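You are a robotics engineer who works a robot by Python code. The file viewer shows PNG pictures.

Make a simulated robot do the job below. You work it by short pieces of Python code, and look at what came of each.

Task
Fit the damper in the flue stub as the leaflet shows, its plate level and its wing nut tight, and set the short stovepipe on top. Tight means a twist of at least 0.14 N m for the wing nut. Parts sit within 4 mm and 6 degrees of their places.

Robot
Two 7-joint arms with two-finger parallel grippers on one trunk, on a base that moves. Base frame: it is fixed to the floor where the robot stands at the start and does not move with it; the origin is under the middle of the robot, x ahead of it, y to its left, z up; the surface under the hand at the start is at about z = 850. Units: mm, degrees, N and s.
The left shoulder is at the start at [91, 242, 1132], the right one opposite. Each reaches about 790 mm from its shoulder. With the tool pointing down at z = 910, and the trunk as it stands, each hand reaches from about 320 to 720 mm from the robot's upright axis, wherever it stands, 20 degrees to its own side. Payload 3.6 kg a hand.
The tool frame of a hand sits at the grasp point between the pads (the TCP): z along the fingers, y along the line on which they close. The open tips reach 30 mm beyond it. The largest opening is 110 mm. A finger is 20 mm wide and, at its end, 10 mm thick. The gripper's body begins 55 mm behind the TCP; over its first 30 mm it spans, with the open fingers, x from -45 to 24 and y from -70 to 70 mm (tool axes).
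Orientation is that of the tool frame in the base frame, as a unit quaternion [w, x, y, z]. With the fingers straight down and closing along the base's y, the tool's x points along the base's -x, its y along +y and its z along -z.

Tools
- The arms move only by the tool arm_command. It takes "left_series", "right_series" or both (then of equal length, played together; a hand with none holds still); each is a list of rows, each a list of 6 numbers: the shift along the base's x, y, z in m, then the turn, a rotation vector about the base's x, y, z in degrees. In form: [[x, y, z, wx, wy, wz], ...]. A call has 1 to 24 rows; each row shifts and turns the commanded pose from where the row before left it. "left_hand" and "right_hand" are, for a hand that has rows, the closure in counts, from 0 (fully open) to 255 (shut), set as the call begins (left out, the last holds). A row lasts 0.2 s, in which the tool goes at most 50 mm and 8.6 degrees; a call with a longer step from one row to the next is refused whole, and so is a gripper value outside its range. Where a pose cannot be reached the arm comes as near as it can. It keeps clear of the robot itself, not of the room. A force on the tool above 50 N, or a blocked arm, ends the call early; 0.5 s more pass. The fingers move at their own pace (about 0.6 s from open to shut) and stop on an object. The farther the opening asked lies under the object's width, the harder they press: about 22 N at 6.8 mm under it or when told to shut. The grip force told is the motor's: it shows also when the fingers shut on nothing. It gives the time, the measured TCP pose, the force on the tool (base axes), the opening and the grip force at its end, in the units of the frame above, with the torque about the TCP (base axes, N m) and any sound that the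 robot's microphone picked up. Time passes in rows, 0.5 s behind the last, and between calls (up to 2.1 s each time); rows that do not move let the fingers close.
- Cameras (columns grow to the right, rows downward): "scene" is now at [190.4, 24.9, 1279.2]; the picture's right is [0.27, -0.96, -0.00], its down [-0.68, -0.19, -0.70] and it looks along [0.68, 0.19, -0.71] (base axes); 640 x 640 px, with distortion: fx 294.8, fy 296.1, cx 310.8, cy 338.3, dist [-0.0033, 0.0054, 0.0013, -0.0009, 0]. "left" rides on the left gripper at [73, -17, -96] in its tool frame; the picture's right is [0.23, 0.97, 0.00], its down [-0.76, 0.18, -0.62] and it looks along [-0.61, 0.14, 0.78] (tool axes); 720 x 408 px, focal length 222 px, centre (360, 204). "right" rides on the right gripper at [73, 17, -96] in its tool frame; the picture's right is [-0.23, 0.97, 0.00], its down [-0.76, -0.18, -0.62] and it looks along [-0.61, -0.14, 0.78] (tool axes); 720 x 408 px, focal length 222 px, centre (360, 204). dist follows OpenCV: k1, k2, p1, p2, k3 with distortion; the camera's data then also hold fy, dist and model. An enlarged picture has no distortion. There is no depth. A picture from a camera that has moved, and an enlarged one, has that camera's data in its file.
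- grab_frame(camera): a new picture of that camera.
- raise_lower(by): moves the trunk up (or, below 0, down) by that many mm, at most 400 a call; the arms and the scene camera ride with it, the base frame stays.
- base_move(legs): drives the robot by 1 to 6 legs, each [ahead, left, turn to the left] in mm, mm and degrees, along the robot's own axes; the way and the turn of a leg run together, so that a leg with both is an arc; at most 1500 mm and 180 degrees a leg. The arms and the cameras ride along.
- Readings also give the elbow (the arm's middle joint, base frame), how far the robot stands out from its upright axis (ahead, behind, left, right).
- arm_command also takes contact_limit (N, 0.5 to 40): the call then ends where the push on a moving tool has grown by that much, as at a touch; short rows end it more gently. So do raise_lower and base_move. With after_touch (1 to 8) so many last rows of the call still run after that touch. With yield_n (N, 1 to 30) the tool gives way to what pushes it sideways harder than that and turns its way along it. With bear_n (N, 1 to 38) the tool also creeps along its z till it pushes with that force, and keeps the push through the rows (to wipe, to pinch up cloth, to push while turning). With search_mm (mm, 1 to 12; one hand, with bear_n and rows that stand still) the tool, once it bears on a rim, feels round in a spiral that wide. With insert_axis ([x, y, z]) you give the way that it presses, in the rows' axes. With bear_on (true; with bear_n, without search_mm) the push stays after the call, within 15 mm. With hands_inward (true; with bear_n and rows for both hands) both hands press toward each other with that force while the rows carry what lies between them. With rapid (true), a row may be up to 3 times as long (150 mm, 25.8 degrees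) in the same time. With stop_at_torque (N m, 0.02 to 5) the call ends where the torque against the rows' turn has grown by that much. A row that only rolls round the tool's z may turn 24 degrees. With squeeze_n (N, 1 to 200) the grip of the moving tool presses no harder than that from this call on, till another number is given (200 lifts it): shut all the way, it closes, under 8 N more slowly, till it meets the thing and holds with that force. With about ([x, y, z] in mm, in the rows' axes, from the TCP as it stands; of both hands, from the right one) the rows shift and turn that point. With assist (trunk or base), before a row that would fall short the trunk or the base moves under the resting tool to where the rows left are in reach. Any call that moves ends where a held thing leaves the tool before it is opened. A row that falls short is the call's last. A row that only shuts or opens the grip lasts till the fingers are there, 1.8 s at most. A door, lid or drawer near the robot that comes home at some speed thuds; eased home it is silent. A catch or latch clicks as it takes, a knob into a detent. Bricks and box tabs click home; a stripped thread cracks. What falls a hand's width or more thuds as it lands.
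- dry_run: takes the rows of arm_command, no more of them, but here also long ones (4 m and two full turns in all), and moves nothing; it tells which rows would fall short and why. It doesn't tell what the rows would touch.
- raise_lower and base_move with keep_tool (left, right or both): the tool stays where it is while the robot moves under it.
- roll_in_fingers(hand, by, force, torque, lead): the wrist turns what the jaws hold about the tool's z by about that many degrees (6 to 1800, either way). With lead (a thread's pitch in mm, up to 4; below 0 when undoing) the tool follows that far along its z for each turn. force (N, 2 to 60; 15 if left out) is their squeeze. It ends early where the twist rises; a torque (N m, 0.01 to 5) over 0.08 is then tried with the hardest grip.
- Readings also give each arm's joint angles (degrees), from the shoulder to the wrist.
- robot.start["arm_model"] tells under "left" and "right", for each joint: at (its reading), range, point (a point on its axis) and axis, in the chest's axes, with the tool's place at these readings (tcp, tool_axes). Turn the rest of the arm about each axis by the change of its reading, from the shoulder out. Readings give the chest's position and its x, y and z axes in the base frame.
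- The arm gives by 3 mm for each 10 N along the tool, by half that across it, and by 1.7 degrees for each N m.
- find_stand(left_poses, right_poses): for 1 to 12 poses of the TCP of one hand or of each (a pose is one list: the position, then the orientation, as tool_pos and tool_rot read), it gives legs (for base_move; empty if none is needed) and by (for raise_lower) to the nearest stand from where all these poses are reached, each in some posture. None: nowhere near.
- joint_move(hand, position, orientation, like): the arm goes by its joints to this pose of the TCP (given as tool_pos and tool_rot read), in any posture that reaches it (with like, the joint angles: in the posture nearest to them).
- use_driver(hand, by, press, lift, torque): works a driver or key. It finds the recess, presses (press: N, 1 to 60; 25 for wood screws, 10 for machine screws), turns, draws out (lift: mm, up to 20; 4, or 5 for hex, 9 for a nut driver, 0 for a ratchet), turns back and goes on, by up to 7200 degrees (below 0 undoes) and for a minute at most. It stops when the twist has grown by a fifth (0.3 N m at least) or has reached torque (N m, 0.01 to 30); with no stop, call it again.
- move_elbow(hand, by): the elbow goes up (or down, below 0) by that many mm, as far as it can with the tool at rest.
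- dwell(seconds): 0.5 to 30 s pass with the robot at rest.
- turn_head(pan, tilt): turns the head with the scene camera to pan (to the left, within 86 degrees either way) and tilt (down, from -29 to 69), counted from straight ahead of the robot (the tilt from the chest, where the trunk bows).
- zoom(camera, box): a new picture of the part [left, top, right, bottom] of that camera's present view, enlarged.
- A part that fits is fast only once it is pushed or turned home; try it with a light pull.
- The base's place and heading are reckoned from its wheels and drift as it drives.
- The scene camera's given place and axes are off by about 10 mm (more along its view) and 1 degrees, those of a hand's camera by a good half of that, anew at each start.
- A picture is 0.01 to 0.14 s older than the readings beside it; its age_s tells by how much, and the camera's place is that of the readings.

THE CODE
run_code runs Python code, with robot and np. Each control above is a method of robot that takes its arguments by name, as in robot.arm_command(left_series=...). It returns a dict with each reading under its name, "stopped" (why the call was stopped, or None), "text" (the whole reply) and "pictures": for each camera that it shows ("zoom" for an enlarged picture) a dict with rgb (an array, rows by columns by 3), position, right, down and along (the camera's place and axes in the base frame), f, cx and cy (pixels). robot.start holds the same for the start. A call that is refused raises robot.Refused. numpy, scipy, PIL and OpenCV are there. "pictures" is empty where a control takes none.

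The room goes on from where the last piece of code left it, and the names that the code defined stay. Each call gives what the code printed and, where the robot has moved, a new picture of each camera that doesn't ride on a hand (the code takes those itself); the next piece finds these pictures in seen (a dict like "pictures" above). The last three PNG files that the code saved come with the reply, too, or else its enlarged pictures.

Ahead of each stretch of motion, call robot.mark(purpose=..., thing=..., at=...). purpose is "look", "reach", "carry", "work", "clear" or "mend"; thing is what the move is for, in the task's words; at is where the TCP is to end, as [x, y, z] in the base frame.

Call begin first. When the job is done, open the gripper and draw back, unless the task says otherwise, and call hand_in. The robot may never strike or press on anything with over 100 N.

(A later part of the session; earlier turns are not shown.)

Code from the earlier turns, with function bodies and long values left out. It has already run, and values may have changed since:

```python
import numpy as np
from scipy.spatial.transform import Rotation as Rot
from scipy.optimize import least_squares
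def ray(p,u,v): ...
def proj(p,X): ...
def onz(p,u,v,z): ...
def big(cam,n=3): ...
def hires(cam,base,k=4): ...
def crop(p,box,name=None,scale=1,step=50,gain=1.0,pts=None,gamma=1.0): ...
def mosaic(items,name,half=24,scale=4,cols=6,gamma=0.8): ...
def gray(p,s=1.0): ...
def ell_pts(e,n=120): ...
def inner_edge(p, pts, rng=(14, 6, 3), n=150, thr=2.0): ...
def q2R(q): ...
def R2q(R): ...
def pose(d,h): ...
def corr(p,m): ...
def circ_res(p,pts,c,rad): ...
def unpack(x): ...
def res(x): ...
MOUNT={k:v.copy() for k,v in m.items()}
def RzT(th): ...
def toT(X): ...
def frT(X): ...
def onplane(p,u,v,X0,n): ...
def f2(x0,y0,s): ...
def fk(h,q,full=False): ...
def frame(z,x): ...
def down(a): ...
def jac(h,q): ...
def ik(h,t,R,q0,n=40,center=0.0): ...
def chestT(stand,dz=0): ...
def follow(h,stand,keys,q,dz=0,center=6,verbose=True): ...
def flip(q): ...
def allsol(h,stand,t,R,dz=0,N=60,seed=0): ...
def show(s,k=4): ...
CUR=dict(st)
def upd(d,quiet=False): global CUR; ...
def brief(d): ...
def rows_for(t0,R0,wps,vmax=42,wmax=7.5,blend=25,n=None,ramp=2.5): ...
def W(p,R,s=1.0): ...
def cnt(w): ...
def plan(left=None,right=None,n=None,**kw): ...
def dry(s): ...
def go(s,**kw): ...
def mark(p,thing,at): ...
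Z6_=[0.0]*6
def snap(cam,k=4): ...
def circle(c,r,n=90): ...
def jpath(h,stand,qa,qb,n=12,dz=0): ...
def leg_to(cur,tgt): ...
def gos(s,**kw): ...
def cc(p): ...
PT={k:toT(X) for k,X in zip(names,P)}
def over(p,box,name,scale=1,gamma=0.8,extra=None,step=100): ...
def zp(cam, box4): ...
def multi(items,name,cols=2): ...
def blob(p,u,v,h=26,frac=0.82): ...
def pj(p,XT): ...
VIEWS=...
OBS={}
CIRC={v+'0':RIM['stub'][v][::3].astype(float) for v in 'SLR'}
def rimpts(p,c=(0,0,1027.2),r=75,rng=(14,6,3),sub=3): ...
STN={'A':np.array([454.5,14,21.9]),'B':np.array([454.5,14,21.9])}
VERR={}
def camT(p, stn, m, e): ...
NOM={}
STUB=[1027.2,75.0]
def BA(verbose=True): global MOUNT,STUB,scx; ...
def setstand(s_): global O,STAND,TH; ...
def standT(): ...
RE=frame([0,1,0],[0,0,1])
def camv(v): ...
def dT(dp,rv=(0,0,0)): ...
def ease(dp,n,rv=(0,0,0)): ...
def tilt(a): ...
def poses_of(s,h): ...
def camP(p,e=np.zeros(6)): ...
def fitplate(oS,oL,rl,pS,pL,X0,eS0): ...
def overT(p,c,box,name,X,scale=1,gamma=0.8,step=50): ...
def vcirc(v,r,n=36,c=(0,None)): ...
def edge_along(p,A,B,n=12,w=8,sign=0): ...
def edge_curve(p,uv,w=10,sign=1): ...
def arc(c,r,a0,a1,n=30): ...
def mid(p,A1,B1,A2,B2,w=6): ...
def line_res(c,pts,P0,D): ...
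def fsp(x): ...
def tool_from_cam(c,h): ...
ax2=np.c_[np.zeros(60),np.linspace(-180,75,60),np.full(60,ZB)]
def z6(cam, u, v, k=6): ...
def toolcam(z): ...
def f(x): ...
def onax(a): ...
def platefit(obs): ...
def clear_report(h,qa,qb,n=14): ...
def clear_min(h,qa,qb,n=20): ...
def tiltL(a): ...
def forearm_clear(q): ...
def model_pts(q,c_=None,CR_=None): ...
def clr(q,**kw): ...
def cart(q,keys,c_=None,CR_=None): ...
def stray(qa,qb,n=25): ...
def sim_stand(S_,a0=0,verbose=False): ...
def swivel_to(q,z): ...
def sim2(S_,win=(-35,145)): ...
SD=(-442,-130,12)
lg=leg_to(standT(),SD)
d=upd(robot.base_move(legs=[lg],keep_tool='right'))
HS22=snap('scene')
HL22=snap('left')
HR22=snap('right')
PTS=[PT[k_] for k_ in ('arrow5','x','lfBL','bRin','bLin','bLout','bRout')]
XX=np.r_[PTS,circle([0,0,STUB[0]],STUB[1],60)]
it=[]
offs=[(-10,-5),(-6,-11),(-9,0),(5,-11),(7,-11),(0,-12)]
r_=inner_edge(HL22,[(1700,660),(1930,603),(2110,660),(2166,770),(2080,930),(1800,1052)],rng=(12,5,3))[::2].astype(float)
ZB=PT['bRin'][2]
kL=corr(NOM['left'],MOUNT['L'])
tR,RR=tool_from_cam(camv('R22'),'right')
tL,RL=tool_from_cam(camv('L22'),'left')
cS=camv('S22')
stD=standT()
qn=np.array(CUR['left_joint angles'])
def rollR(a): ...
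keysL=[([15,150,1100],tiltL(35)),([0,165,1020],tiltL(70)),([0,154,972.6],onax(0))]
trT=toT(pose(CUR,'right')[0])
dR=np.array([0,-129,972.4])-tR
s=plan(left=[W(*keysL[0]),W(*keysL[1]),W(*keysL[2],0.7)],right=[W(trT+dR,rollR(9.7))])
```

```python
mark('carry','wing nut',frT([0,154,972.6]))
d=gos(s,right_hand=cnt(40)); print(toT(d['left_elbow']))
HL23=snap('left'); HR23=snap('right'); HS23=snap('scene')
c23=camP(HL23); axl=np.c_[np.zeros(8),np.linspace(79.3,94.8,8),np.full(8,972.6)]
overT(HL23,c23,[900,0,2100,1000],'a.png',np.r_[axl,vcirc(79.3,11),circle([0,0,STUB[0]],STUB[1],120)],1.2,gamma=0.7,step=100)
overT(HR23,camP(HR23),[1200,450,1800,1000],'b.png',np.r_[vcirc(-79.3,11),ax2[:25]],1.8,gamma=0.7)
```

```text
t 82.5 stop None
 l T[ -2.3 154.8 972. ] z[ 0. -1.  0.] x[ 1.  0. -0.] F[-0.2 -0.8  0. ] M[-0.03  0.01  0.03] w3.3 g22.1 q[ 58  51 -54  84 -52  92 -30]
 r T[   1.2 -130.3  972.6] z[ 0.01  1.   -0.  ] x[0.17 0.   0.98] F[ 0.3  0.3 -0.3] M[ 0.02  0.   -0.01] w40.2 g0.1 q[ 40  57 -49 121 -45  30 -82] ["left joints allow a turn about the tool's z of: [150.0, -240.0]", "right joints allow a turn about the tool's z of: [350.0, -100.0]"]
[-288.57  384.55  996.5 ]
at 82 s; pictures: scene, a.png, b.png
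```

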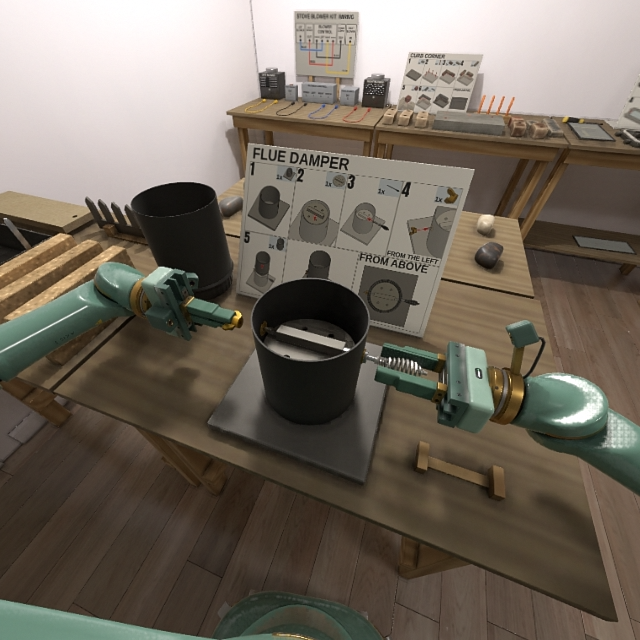

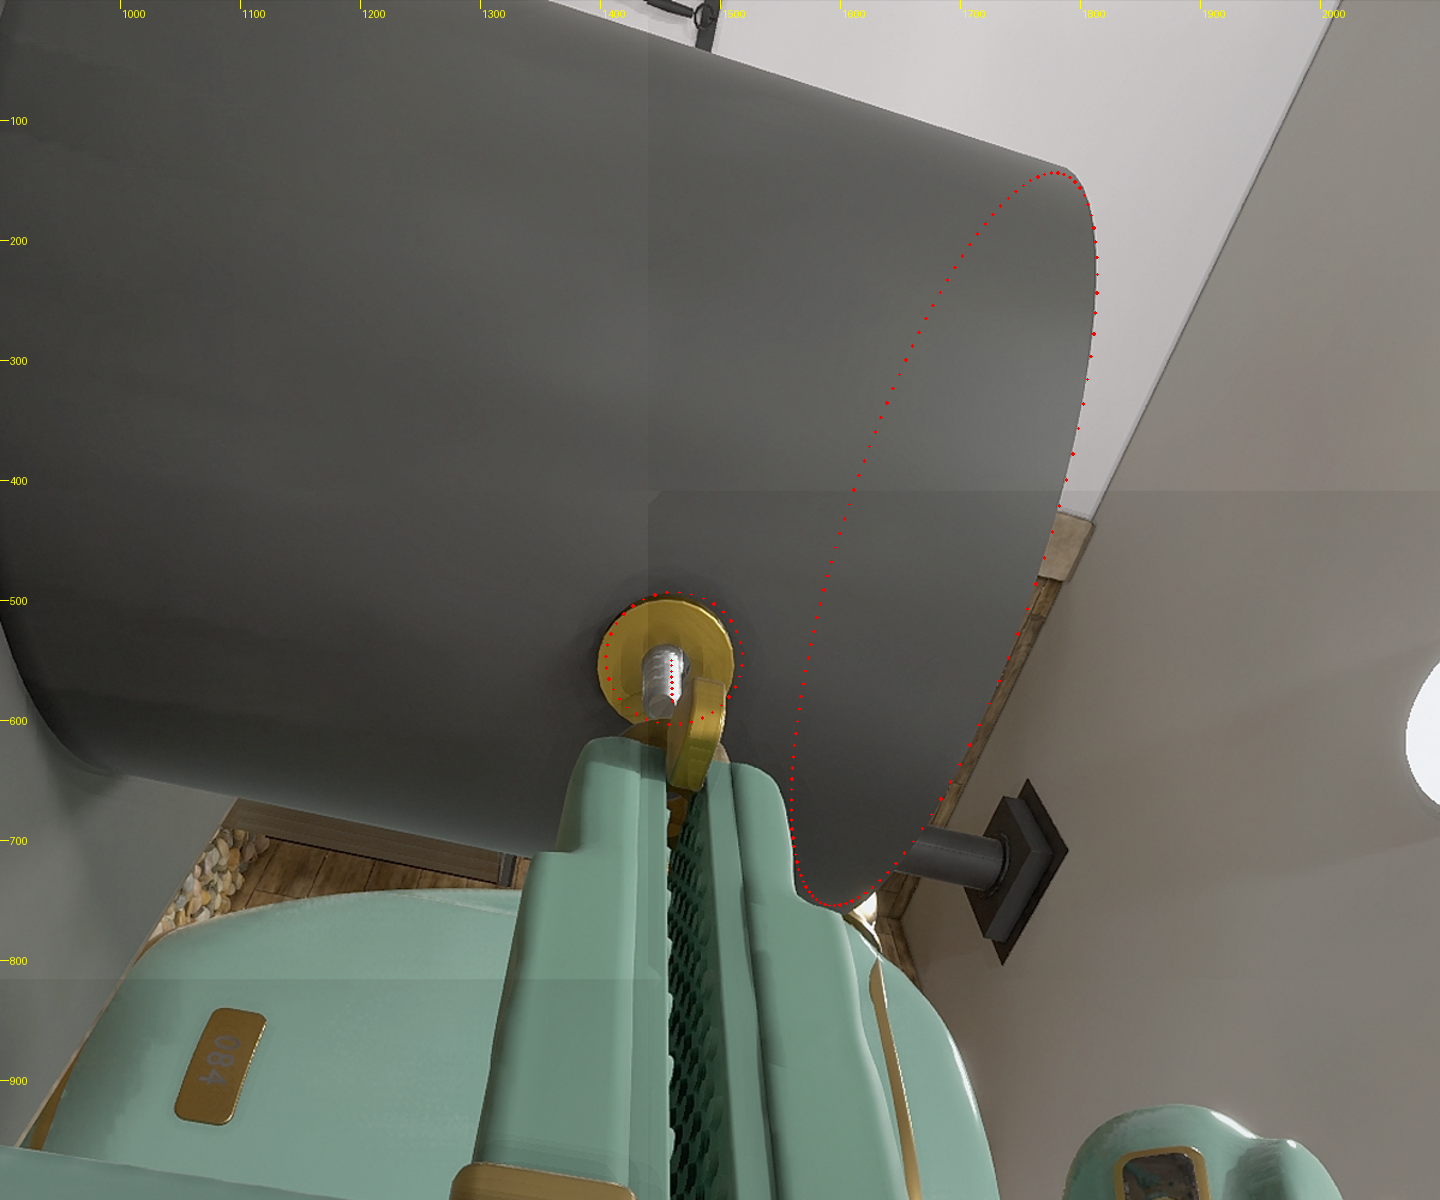

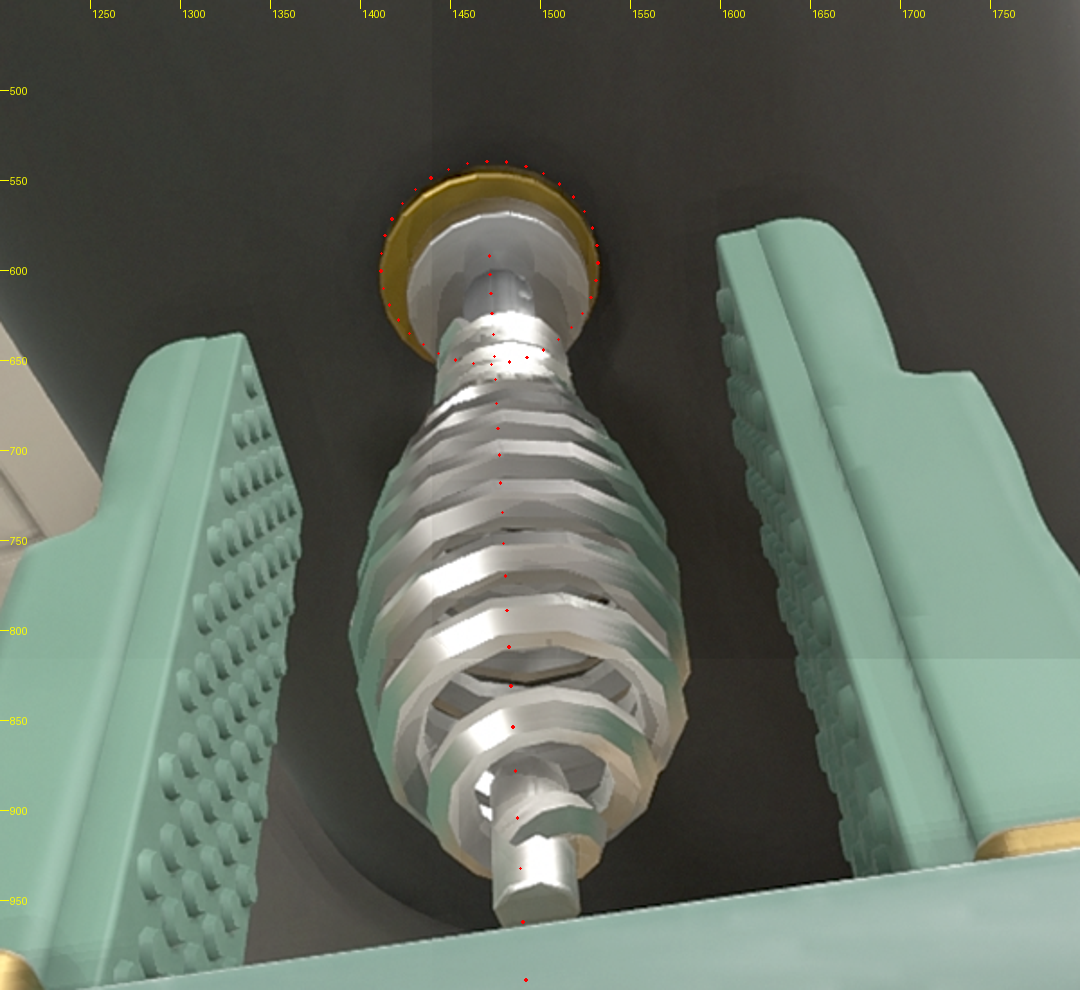

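```python
mark('work','damper plate',frT([0,-128,972.5]))
d=upd(robot.arm_command(right_series=[Z6_],right_hand=255))
d=upd(robot.arm_command(right_series=[dT([0,0.4,0],[0,-3.2,0]),dT([0,0.5,0],[0,-3.3,0]),dT([0,0.5,0],[0,-3.2,0]),Z6_,Z6_]))
HS24=snap('scene')
crop(HS24,[1000,1230,1520,1480],'a.png',2.8,20,gamma=0.7)
Z24=z6('left',1455,610,6); k=toolcam(Z24)
overT(Z24,k,[200,30,520,330],'b.png',np.r_[circle([0.4,-0.2,41.1],9,48)],3.6,step=20,gamma=0.7)
```

```text
t 83.0 stop None
 l T[ -1.8 155.  972.4] z[ 0. -1. -0.] x[ 1.  0. -0.] F[-0.1 -0.4 -0.4] M[0.03 0.02 0.01] w3.3 g22.4 q[ 58  51 -54  84 -52  92 -29]
 r T[   0.5 -129.3  973.4] z[ 0.  1. -0.] x[ 0.17 -0.    0.98] F[-0.4 -0.3  0.8] M[-0.01  0.02 -0.04] w23.3 g21.9 q[ 40  57 -49 121 -45  30 -82] ["right joints allow a turn about the tool's z of: [350.0, -100.0]"]
t 84.1 stop None
 l T[ -2.5 154.8 972.8] z[ 0. -1. -0.] x[ 1.  0. -0.] F[-0.3 -0.1 -0.9] M[ 0.01  0.02 -0.02] w3.3 g21.7 q[ 58  51 -54  84 -52  92 -29]
 r T[   0.5 -129.2  973.4] z[-0.  1.  0.] x[ 0. -0.  1.] F[-0.2 -1.8  2.7] M[-0.08  0.02  0.07] w23.3 g22.0 q[ 39  56 -47 121 -48  32 -90] ["right joints allow a turn about the tool's z of: [360.0, -90.0]"]
at 84 s; pictures: scene, a.png, b.png
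```

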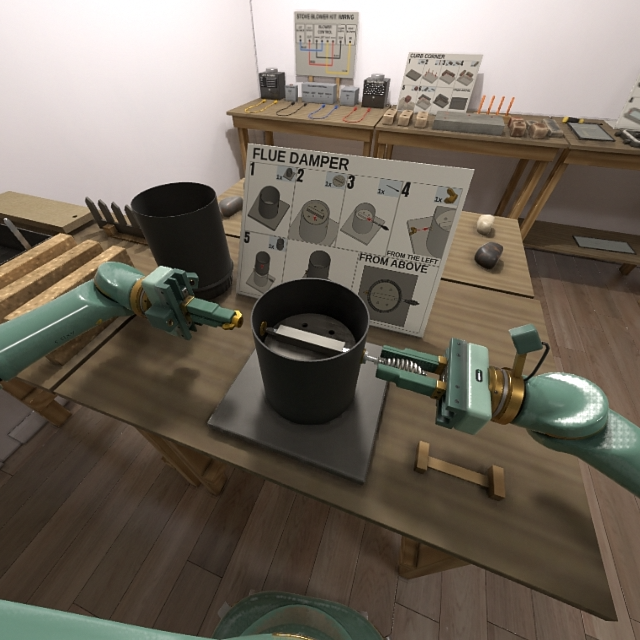

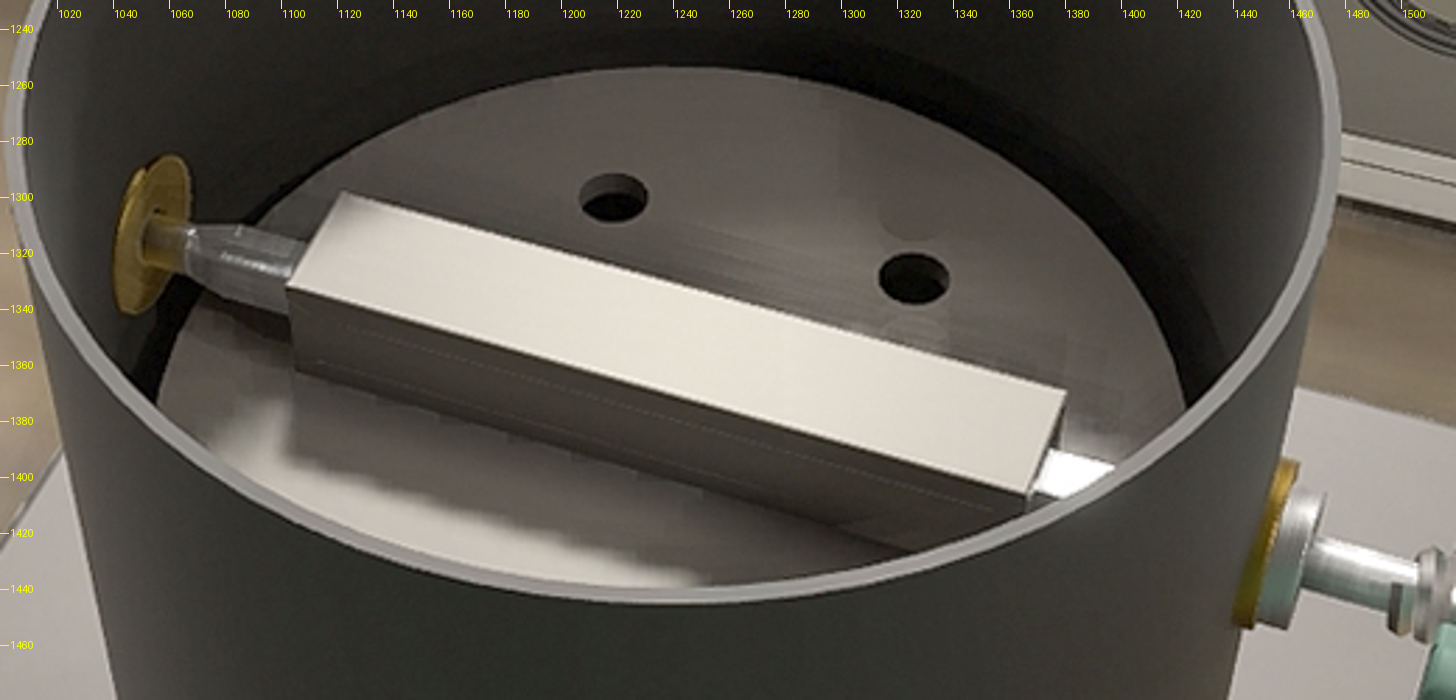

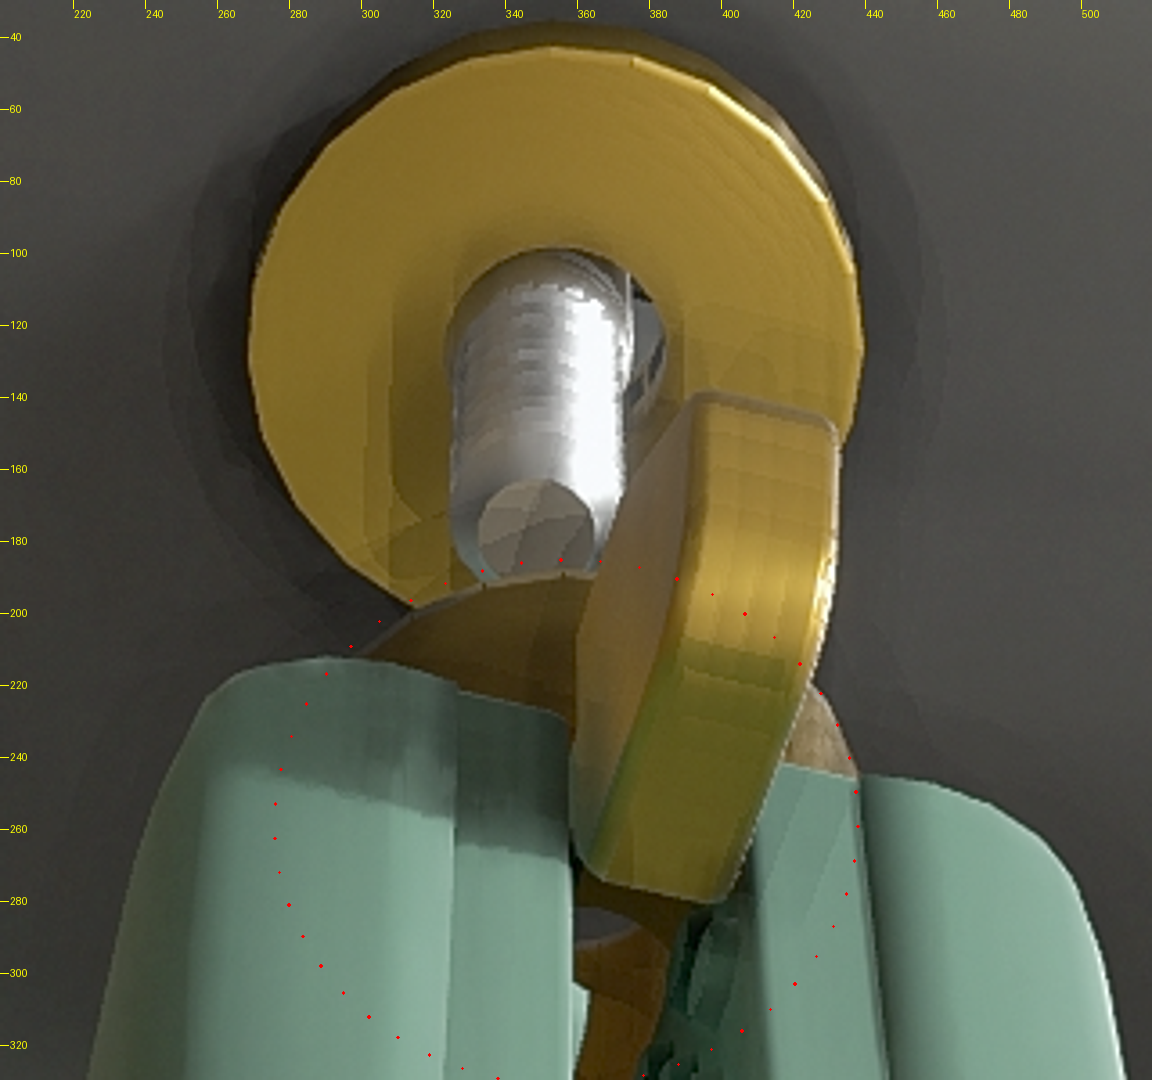

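```python
gS=f2(1000,1230,2.8)
oS={'h3':gS(614,197),'h4':gS(914,278),'fTR':gS(343,190),'fTL':gS(287,285),'fBL':gS(295,371),'nTR':gS(1067,391),'nTL':gS(1029,494)}
platefit([(cS,oS)])
g=f2(1147,555,2.4) if False else f2(1207,365,2.4)
fc=[onz(kL,*g(*XY),30) for XY in [(380,575),(877,687),(783,940)]]; print(fc,'finger centre',(fc[1][0]+fc[2][0])/2,(fc[0][1]+fc[1][1])/2)
g=f2(200,30,3.6)
bp=np.array([g(*XY) for XY in [(360,652),(415,610),(484,586),(565,574),(812,687),(836,718),(857,772)]])
so=least_squares(lambda x:circ_res(k,bp,[x[0],x[1],41.1],9.0),[0,0]); print('nut axis in tool',so.x,so.fun); NA=np.array([so.x[0],so.x[1],41.1])
HL24=snap('left'); c24=camP(HL24)
# stub outline and bush in the hand camera
def sil(c_,r,zs):
    o=c_['position'][:2]; D=np.linalg.norm(o); a0=np.arctan2(o[1],o[0]); da=np.arccos(r/D)
    return [np.c_[np.full(len(zs),r*np.cos(a0+s_*da)),np.full(len(zs),r*np.sin(a0+s_*da)),zs] for s_ in (1,-1)]
s1,s2=sil(c24,77.4,np.linspace(880,1020,30))
U1=proj(c24,s1);U2=proj(c24,s2); U1=U1[(U1[:,1]>15)&((U1[:,0]<1340)|(U1[:,1]<400))];U2=U2[(U2[:,1]>15)&((U2[:,0]<1340)|(U2[:,1]<400))]
E1=edge_curve(HL24,U1,12,0);E2=edge_curve(HL24,U2,12,0)
rimo=edge_curve(HL24,proj(c24,arc([0,0,STUB[0]],77.4,20,120,25)),14,0)
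bush=np.array([g(*XY) for XY in [(249,350),(254,268),(281,207),(330,143),(395,91),(470,58),(553,46),(633,57),(708,87),(772,134),(824,200),(854,272),(864,345),(262,432),(290,498),(345,565)]])
def lcz(e):
    cc_=camP(HL24,e); cz_=dict(cc_); cz_.update(f=Z24['f'],cx=Z24['cx'],cy=Z24['cy']); return cc_,cz_
def f(x):
    cc_,cz_=lcz(x[:6]); out=[]
    for u,v in np.r_[E1,E2]:
        o,d_=ray(cc_,u,v); out.append((abs(o[0]*d_[1]-o[1]*d_[0])/np.hypot(d_[0],d_[1])-x[6])/0.15)
    out+=list(circ_res(cc_,rimo,[0,0,STUB[0]],x[6])/1.0)
    for u,v in bush:
        X=onplane(cz_,u,v,[0,79.3,0],np.array([0,1,0])); out.append((np.hypot(X[0],X[2]-ZB)-x[7])/0.1)
    return np.r_[out,x[:3]/1.0,x[3:6]/0.12,(x[6]-77.4)/0.15,(x[7]-11)/0.05]
so=least_squares(f,np.r_[np.zeros(6),77.4,11],loss='soft_l1'); print(so.x,np.sqrt((so.fun**2).mean()))
cc_,cz_=lcz(so.x[:6]); tL,RL=tool_from_cam(cc_,'left'); print('tool',tL,RL[:,2]*100,'nut face',tL+RL@NA)
TIP=onplane(cz_,*g(536,533),[0,95.0,0],np.array([0,1,0])); print('thread tip',TIP)
overT(HL24,cc_,[800,0,2000,900],'a.png',np.r_[s1,s2,circle([0,0,STUB[0]],77.4,120),vcirc(79.3,11)],1.1,gamma=0.7,step=100)
Zs=zp('scene',[880,1220,1000,1340]); czs=dict(cS); czs.update(f=Zs['f'],cx=Zs['cx'],cy=Zs['cy'])
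def tpts(P_): return np.array(P_)@RL.T+tL
overT(Zs,czs,[100,100,540,480],'b.png',np.r_[tpts(circle(NA,9,36)),tpts(circle(NA-[0,0,10],9,36))],3,gamma=0.7,step=20)
```

```text
plate axis point [ 1.33  1.14 -2.05] rot u,v,z [ 0.1  -0.06 -0.19] rms 0.32969150378059053
[array([  9.62, -16.13,  30.  ]), array([ 9.57, 16.13, 30.  ]), array([-10.67,  16.13,  30.  ])] finger centre -0.5503273530811619 -0.0028230143999419255
nut axis in tool [0.08 0.05] [ 0.06  0.09 -0.06 -0.08 -0.05  0.06  0.06]
[ 1.23 -1.32  1.06 -0.    0.06 -0.06 77.37 11.01] 1.3011874471484162
tool [ -2.37 152.02 974.26] [  -0.15 -100.     -0.24] nut face [ -2.35 110.92 974.21]
thread tip [  0.25  95.   972.37]
at 84 s; pictures: a.png, b.png
```

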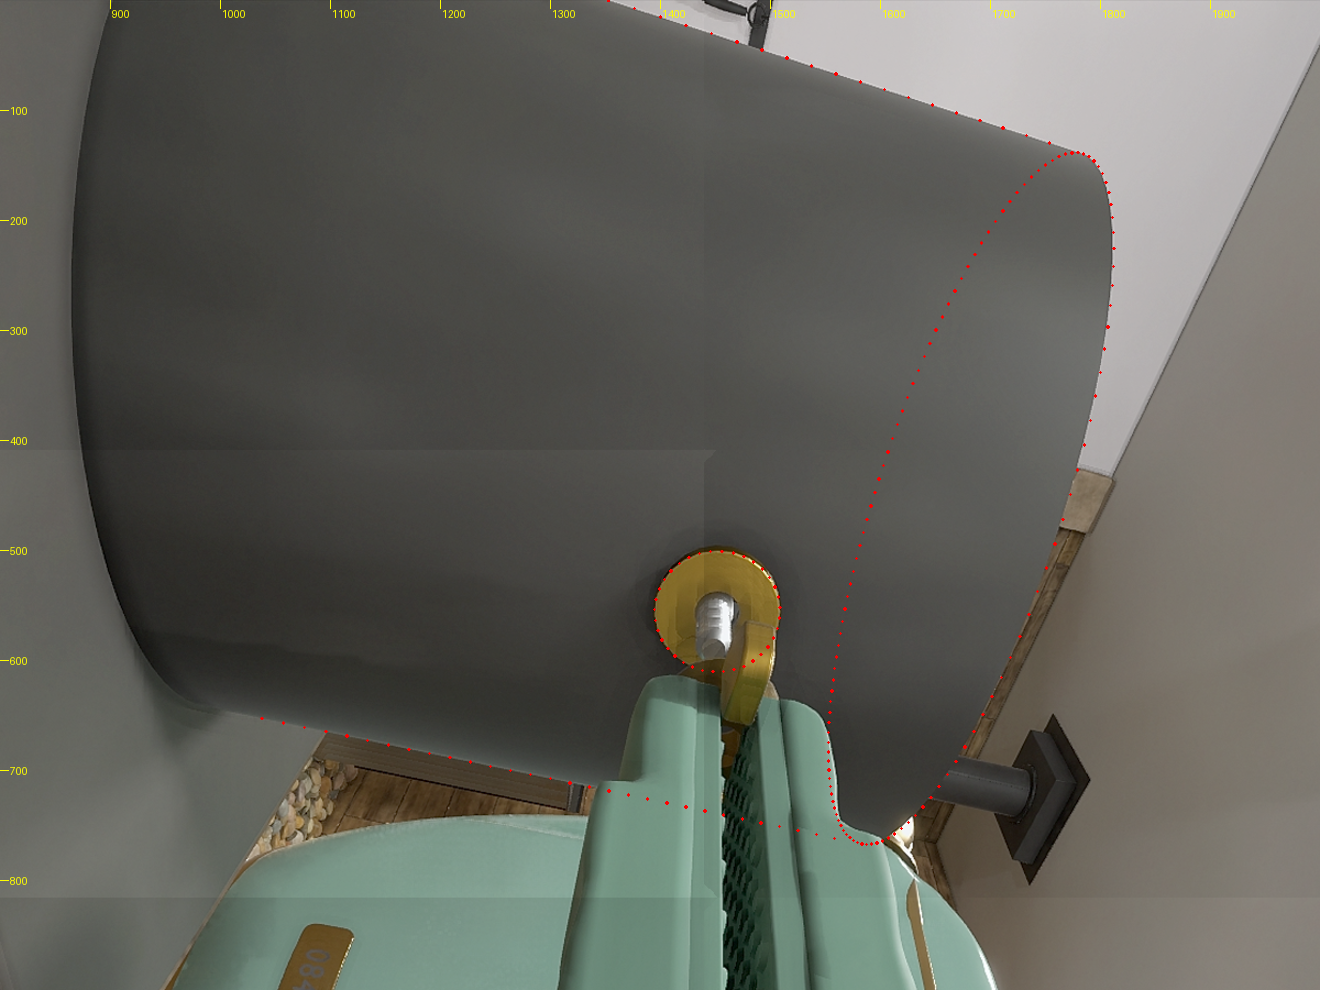

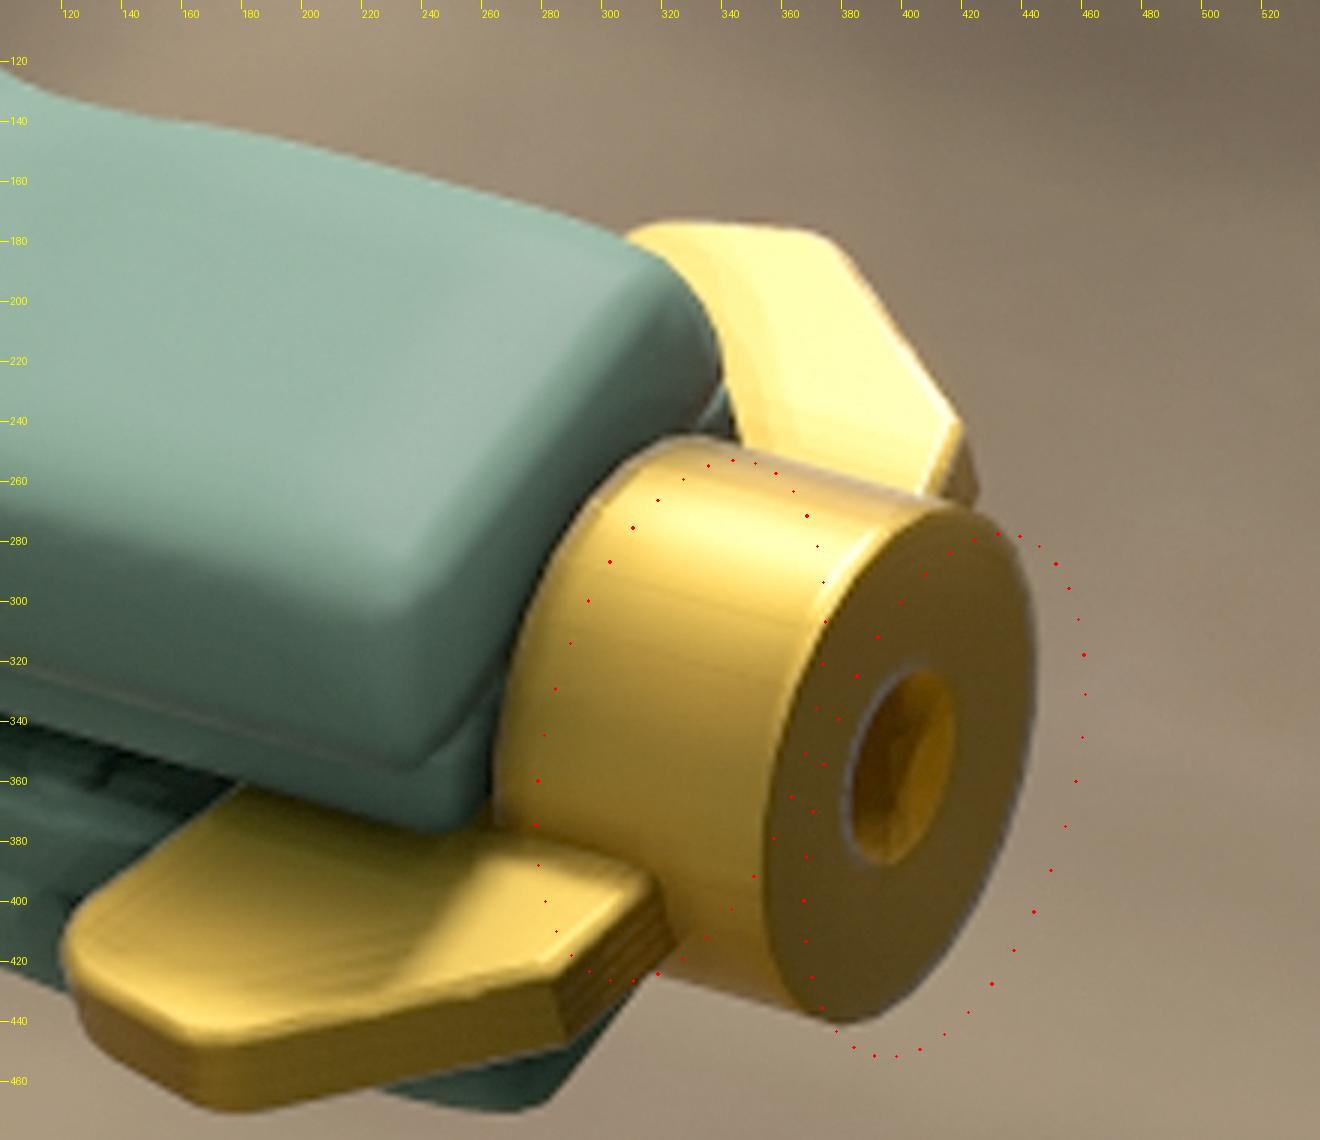

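```python
mark('carry','wing nut',frT([0.2,141,972.4]))
d=upd(robot.arm_command(left_series=ease([1.9,-12.5,-1.85],3)+[Z6_]))
Z25=z6('left',1455,610,6); k=toolcam(Z25)
overT(Z25,k,[200,30,520,330],'b.png',np.r_[circle(NA,9,48),circle([NA[0],NA[1],41.1+5.1+15.7],11,48)],3.6,step=20,gamma=0.7)
Zs=zp('scene',[920,1230,1040,1350]); czs=dict(cS); czs.update(f=Zs['f'],cx=Zs['cx'],cy=Zs['cy'])
overT(Zs,czs,[100,100,540,480],'a.png',np.r_[vcirc(100.1,9,36,(0.25,972.37)),vcirc(110.1,9,36,(0.25,972.37))],3,gamma=0.7,step=20)
```

```text
t 85.7 stop None
 l T[  0.5 142.8 971.3] z[ 0. -1. -0.] x[ 1.  0. -0.] F[0.7 1.1 0.2] M[-0.01  0.03 -0.02] w3.3 g22.5 q[ 58  50 -54  85 -52  90 -28]
 r T[   0.6 -129.2  973.4] z[0. 1. 0.] x[ 0. -0.  1.] F[-0.1 -2.7  2.9] M[-0.03  0.    0.01] w23.3 g22.3 q[ 39  56 -47 121 -48  32 -90] ["left joints allow a turn about the tool's z of: [150.0, -240.0]"]
at 86 s; pictures: scene, b.png, a.png
```

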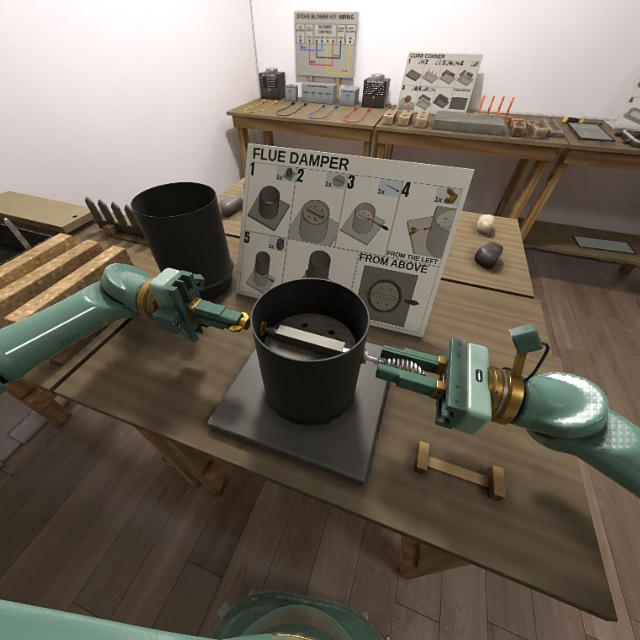

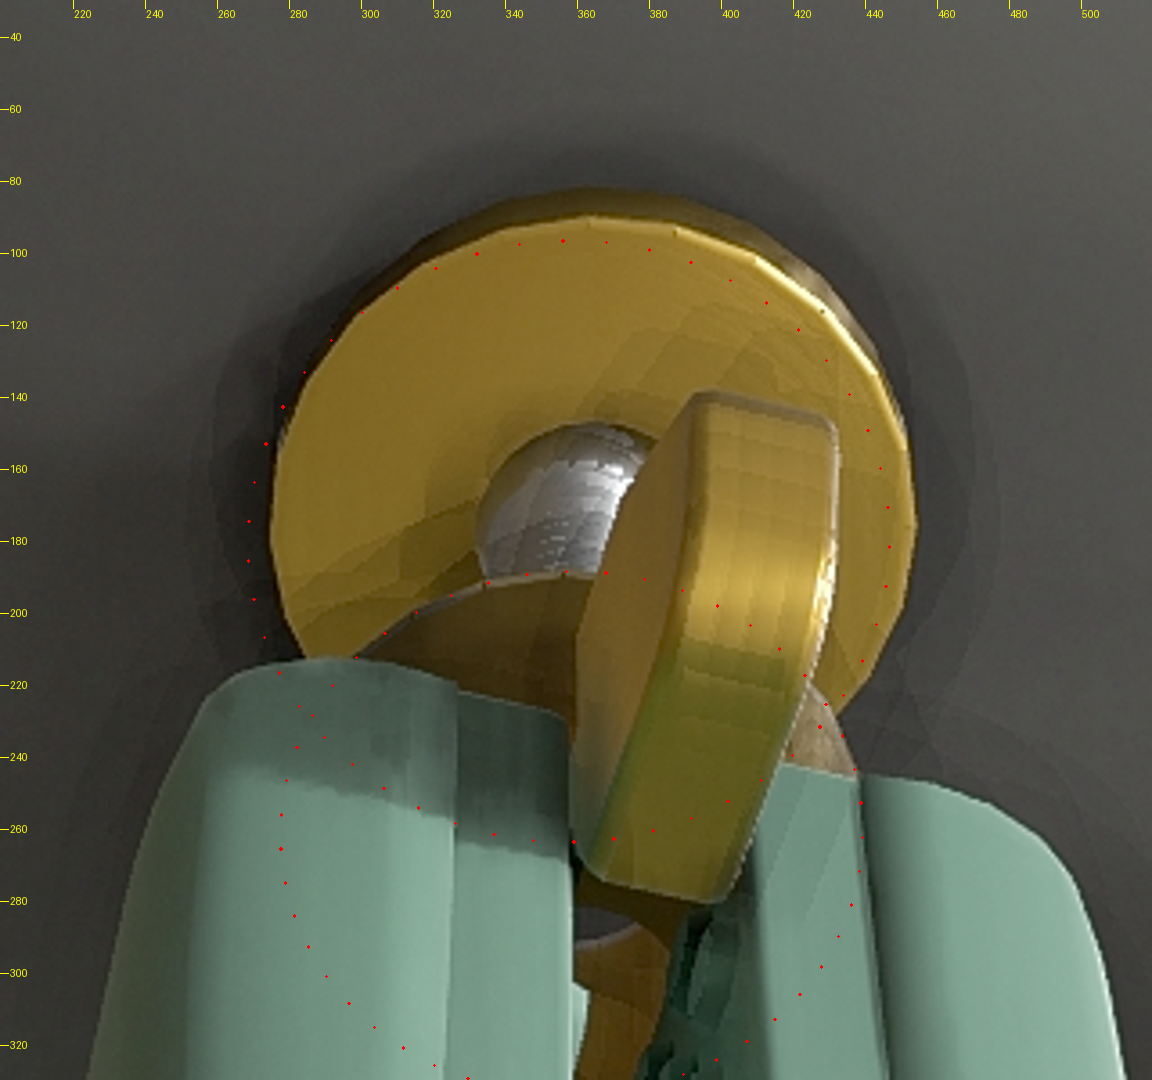

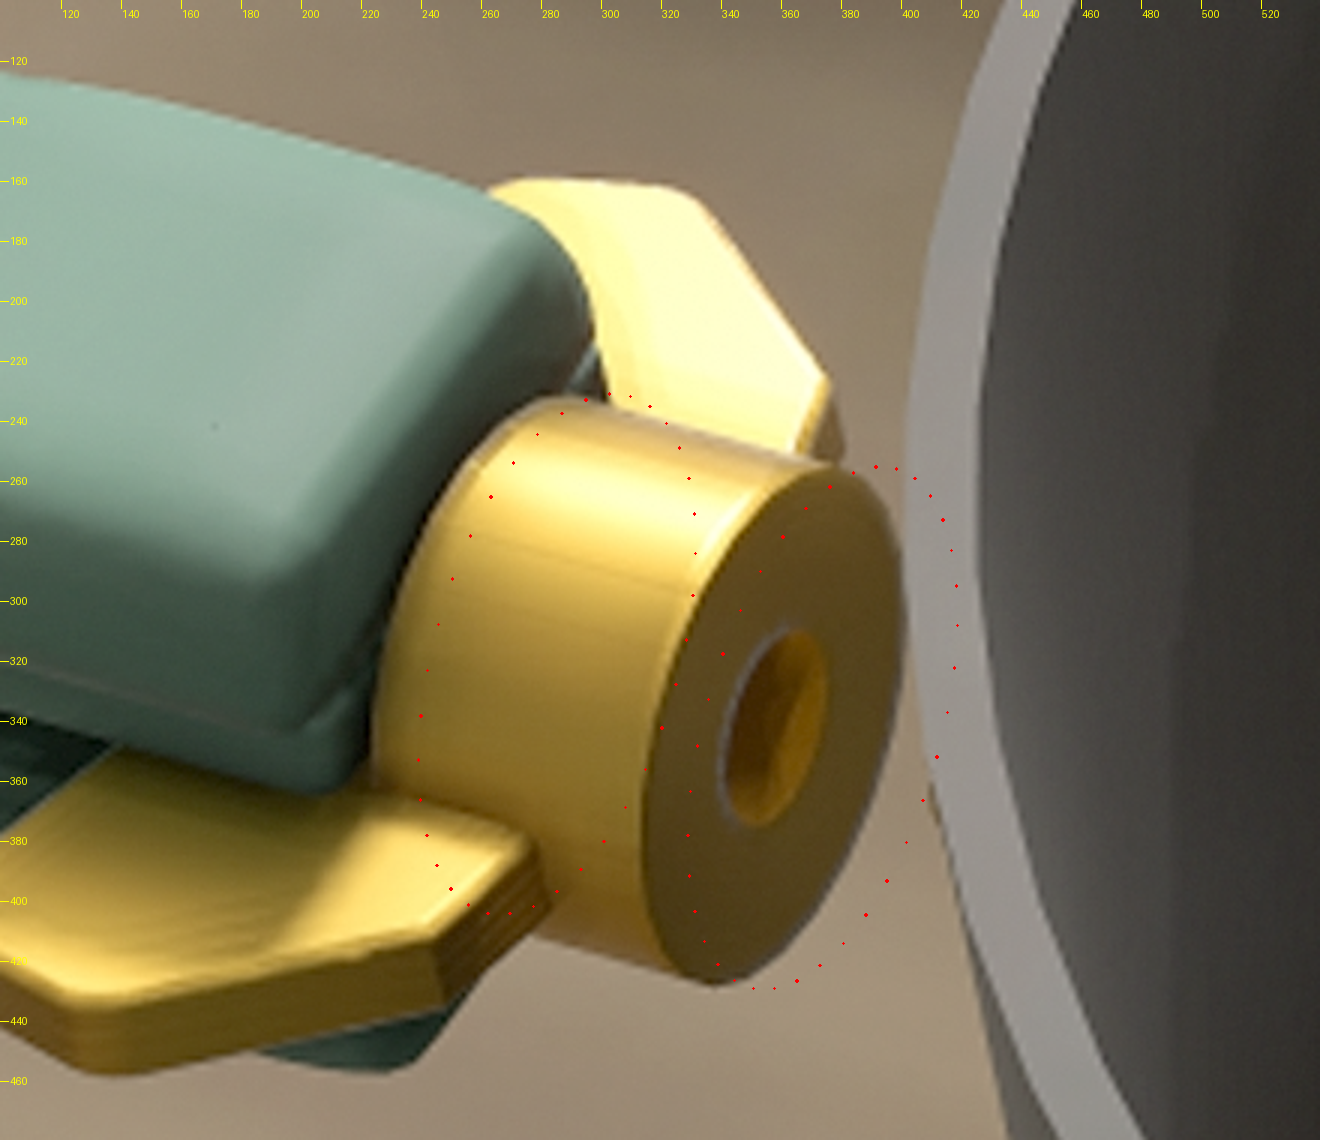

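```python
g=f2(200,30,3.6)
def solve_tool(Z,bushpts,czs,nutuv,RL):
    k_=toolcam(Z)
    def f(t):
        out=[]
        for u,v in bushpts:
            o,d_=ray(k_,u,v); o=t+RL@o; d_=RL@d_; X=o+d_*(79.3-o[1])/d_[1]; out.append((np.hypot(X[0],X[2]-ZB)-11)/0.25)
        return np.r_[out,(proj(czs,t+RL@NA)[0]-nutuv)/1.0]
    so=least_squares(f,[0,141,972]); print('tool',so.x,'nut face',so.x+RL@NA,'res',so.fun); return so.x
b25=np.array([g(*XY) for XY in [(270,540),(277,455),(306,385),(358,315),(425,262),(503,228),(588,217),(675,227),(753,256),(822,308),(876,374),(908,448),(917,524),(905,606),(282,618),(866,680)]])
t25=solve_tool(Z25,b25,czs,(356.8,341.8),RL)
Zq=dict(czs); 
cz24=dict(cS); cz24.update(f=Zs['f'],cx=Zs['cx']+40/4*Zs['f']/294.8,cy=Zs['cy']+10/4*Zs['f']/294.8)
t24=solve_tool(Z24,bush,cz24,(399.5,355.2),RL)
k_=toolcam(Z24); o,d_=ray(k_,*g(536,533)); o=t24+RL@o; d_=RL@d_
for v_ in (94.5,95,95.5): print(o+d_*(v_-o[1])/d_[1])
o,d_=ray(k_,*g(541,345)); o=t24+RL@o; d_=RL@d_; print('round end',o+d_*(80.5-o[1])/d_[1])
```

```text
tool [ -0.3  142.89 972.38] nut face [ -0.29 101.79 972.33] res [ 0.69  0.62  0.24  0.14  0.21  0.32  0.1   0.03  0.13 -0.04  0.27  0.64  0.83  1.22  1.34  0.93  0.13  0.29]
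tool [ -1.97 153.8  974.08] nut face [ -1.96 112.7  974.03] res [ 0.46  0.88  0.29 -0.26 -0.43 -0.48 -0.56 -0.81 -0.85 -0.73 -0.48 -0.12  0.33  0.87  1.48  1.95  1.96 -2.86]
[ -0.36  94.5  972.43]
[ -0.14  95.   972.38]
[  0.08  95.5  972.33]
round end [  0.44  80.5  972.36]
at 86 s; pictures: none, as the robot has not moved
```

```python
mark('carry','wing nut',frT([0.1,134,972.4]))
d=upd(robot.arm_command(left_series=[dT([0.4,-3,0.05]),dT([0,-2.5,0])]+[dT([0,-1.5,0])]*5,contact_limit=3))
def nutview(name='b.png',show=True):
    Z=z6('left',1455,610,6); k_=toolcam(Z)
    if show: overT(Z,k_,[200,60,520,400],name,np.r_[circle(NA,9,48)],3,step=20,gamma=0.7)
    return Z
Z26=nutview()
Zs=zp('scene',[920,1230,1040,1350]); czs=dict(cS); czs.update(f=Zs['f'],cx=Zs['cx'],cy=Zs['cy'])
overT(Zs,czs,[100,100,540,480],'a.png',np.r_[vcirc(95,9,36,(0.1,972.37)),vcirc(105,9,36,(0.1,972.37))],3,gamma=0.7,step=20)
```

```text
t 87.6 stop None
 l T[  1.3 129.6 971.6] z[ 0. -1. -0.] x[ 1.  0. -0.] F[-1.5 -0.5  1.1] M[-0.01  0.01  0.01] w3.3 g22.2 q[ 58  49 -54  86 -52  87 -26]
 r T[   0.5 -129.2  973.4] z[0. 1. 0.] x[ 0. -0.  1.] F[-0.6 -2.6  2.9] M[ 0.01 -0.02 -0.07] w23.3 g22.0 q[ 39  56 -47 121 -48  32 -90] ["left joints allow a turn about the tool's z of: [150.0, -240.0]"]
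at 88 s; pictures: scene, b.png, a.png
```

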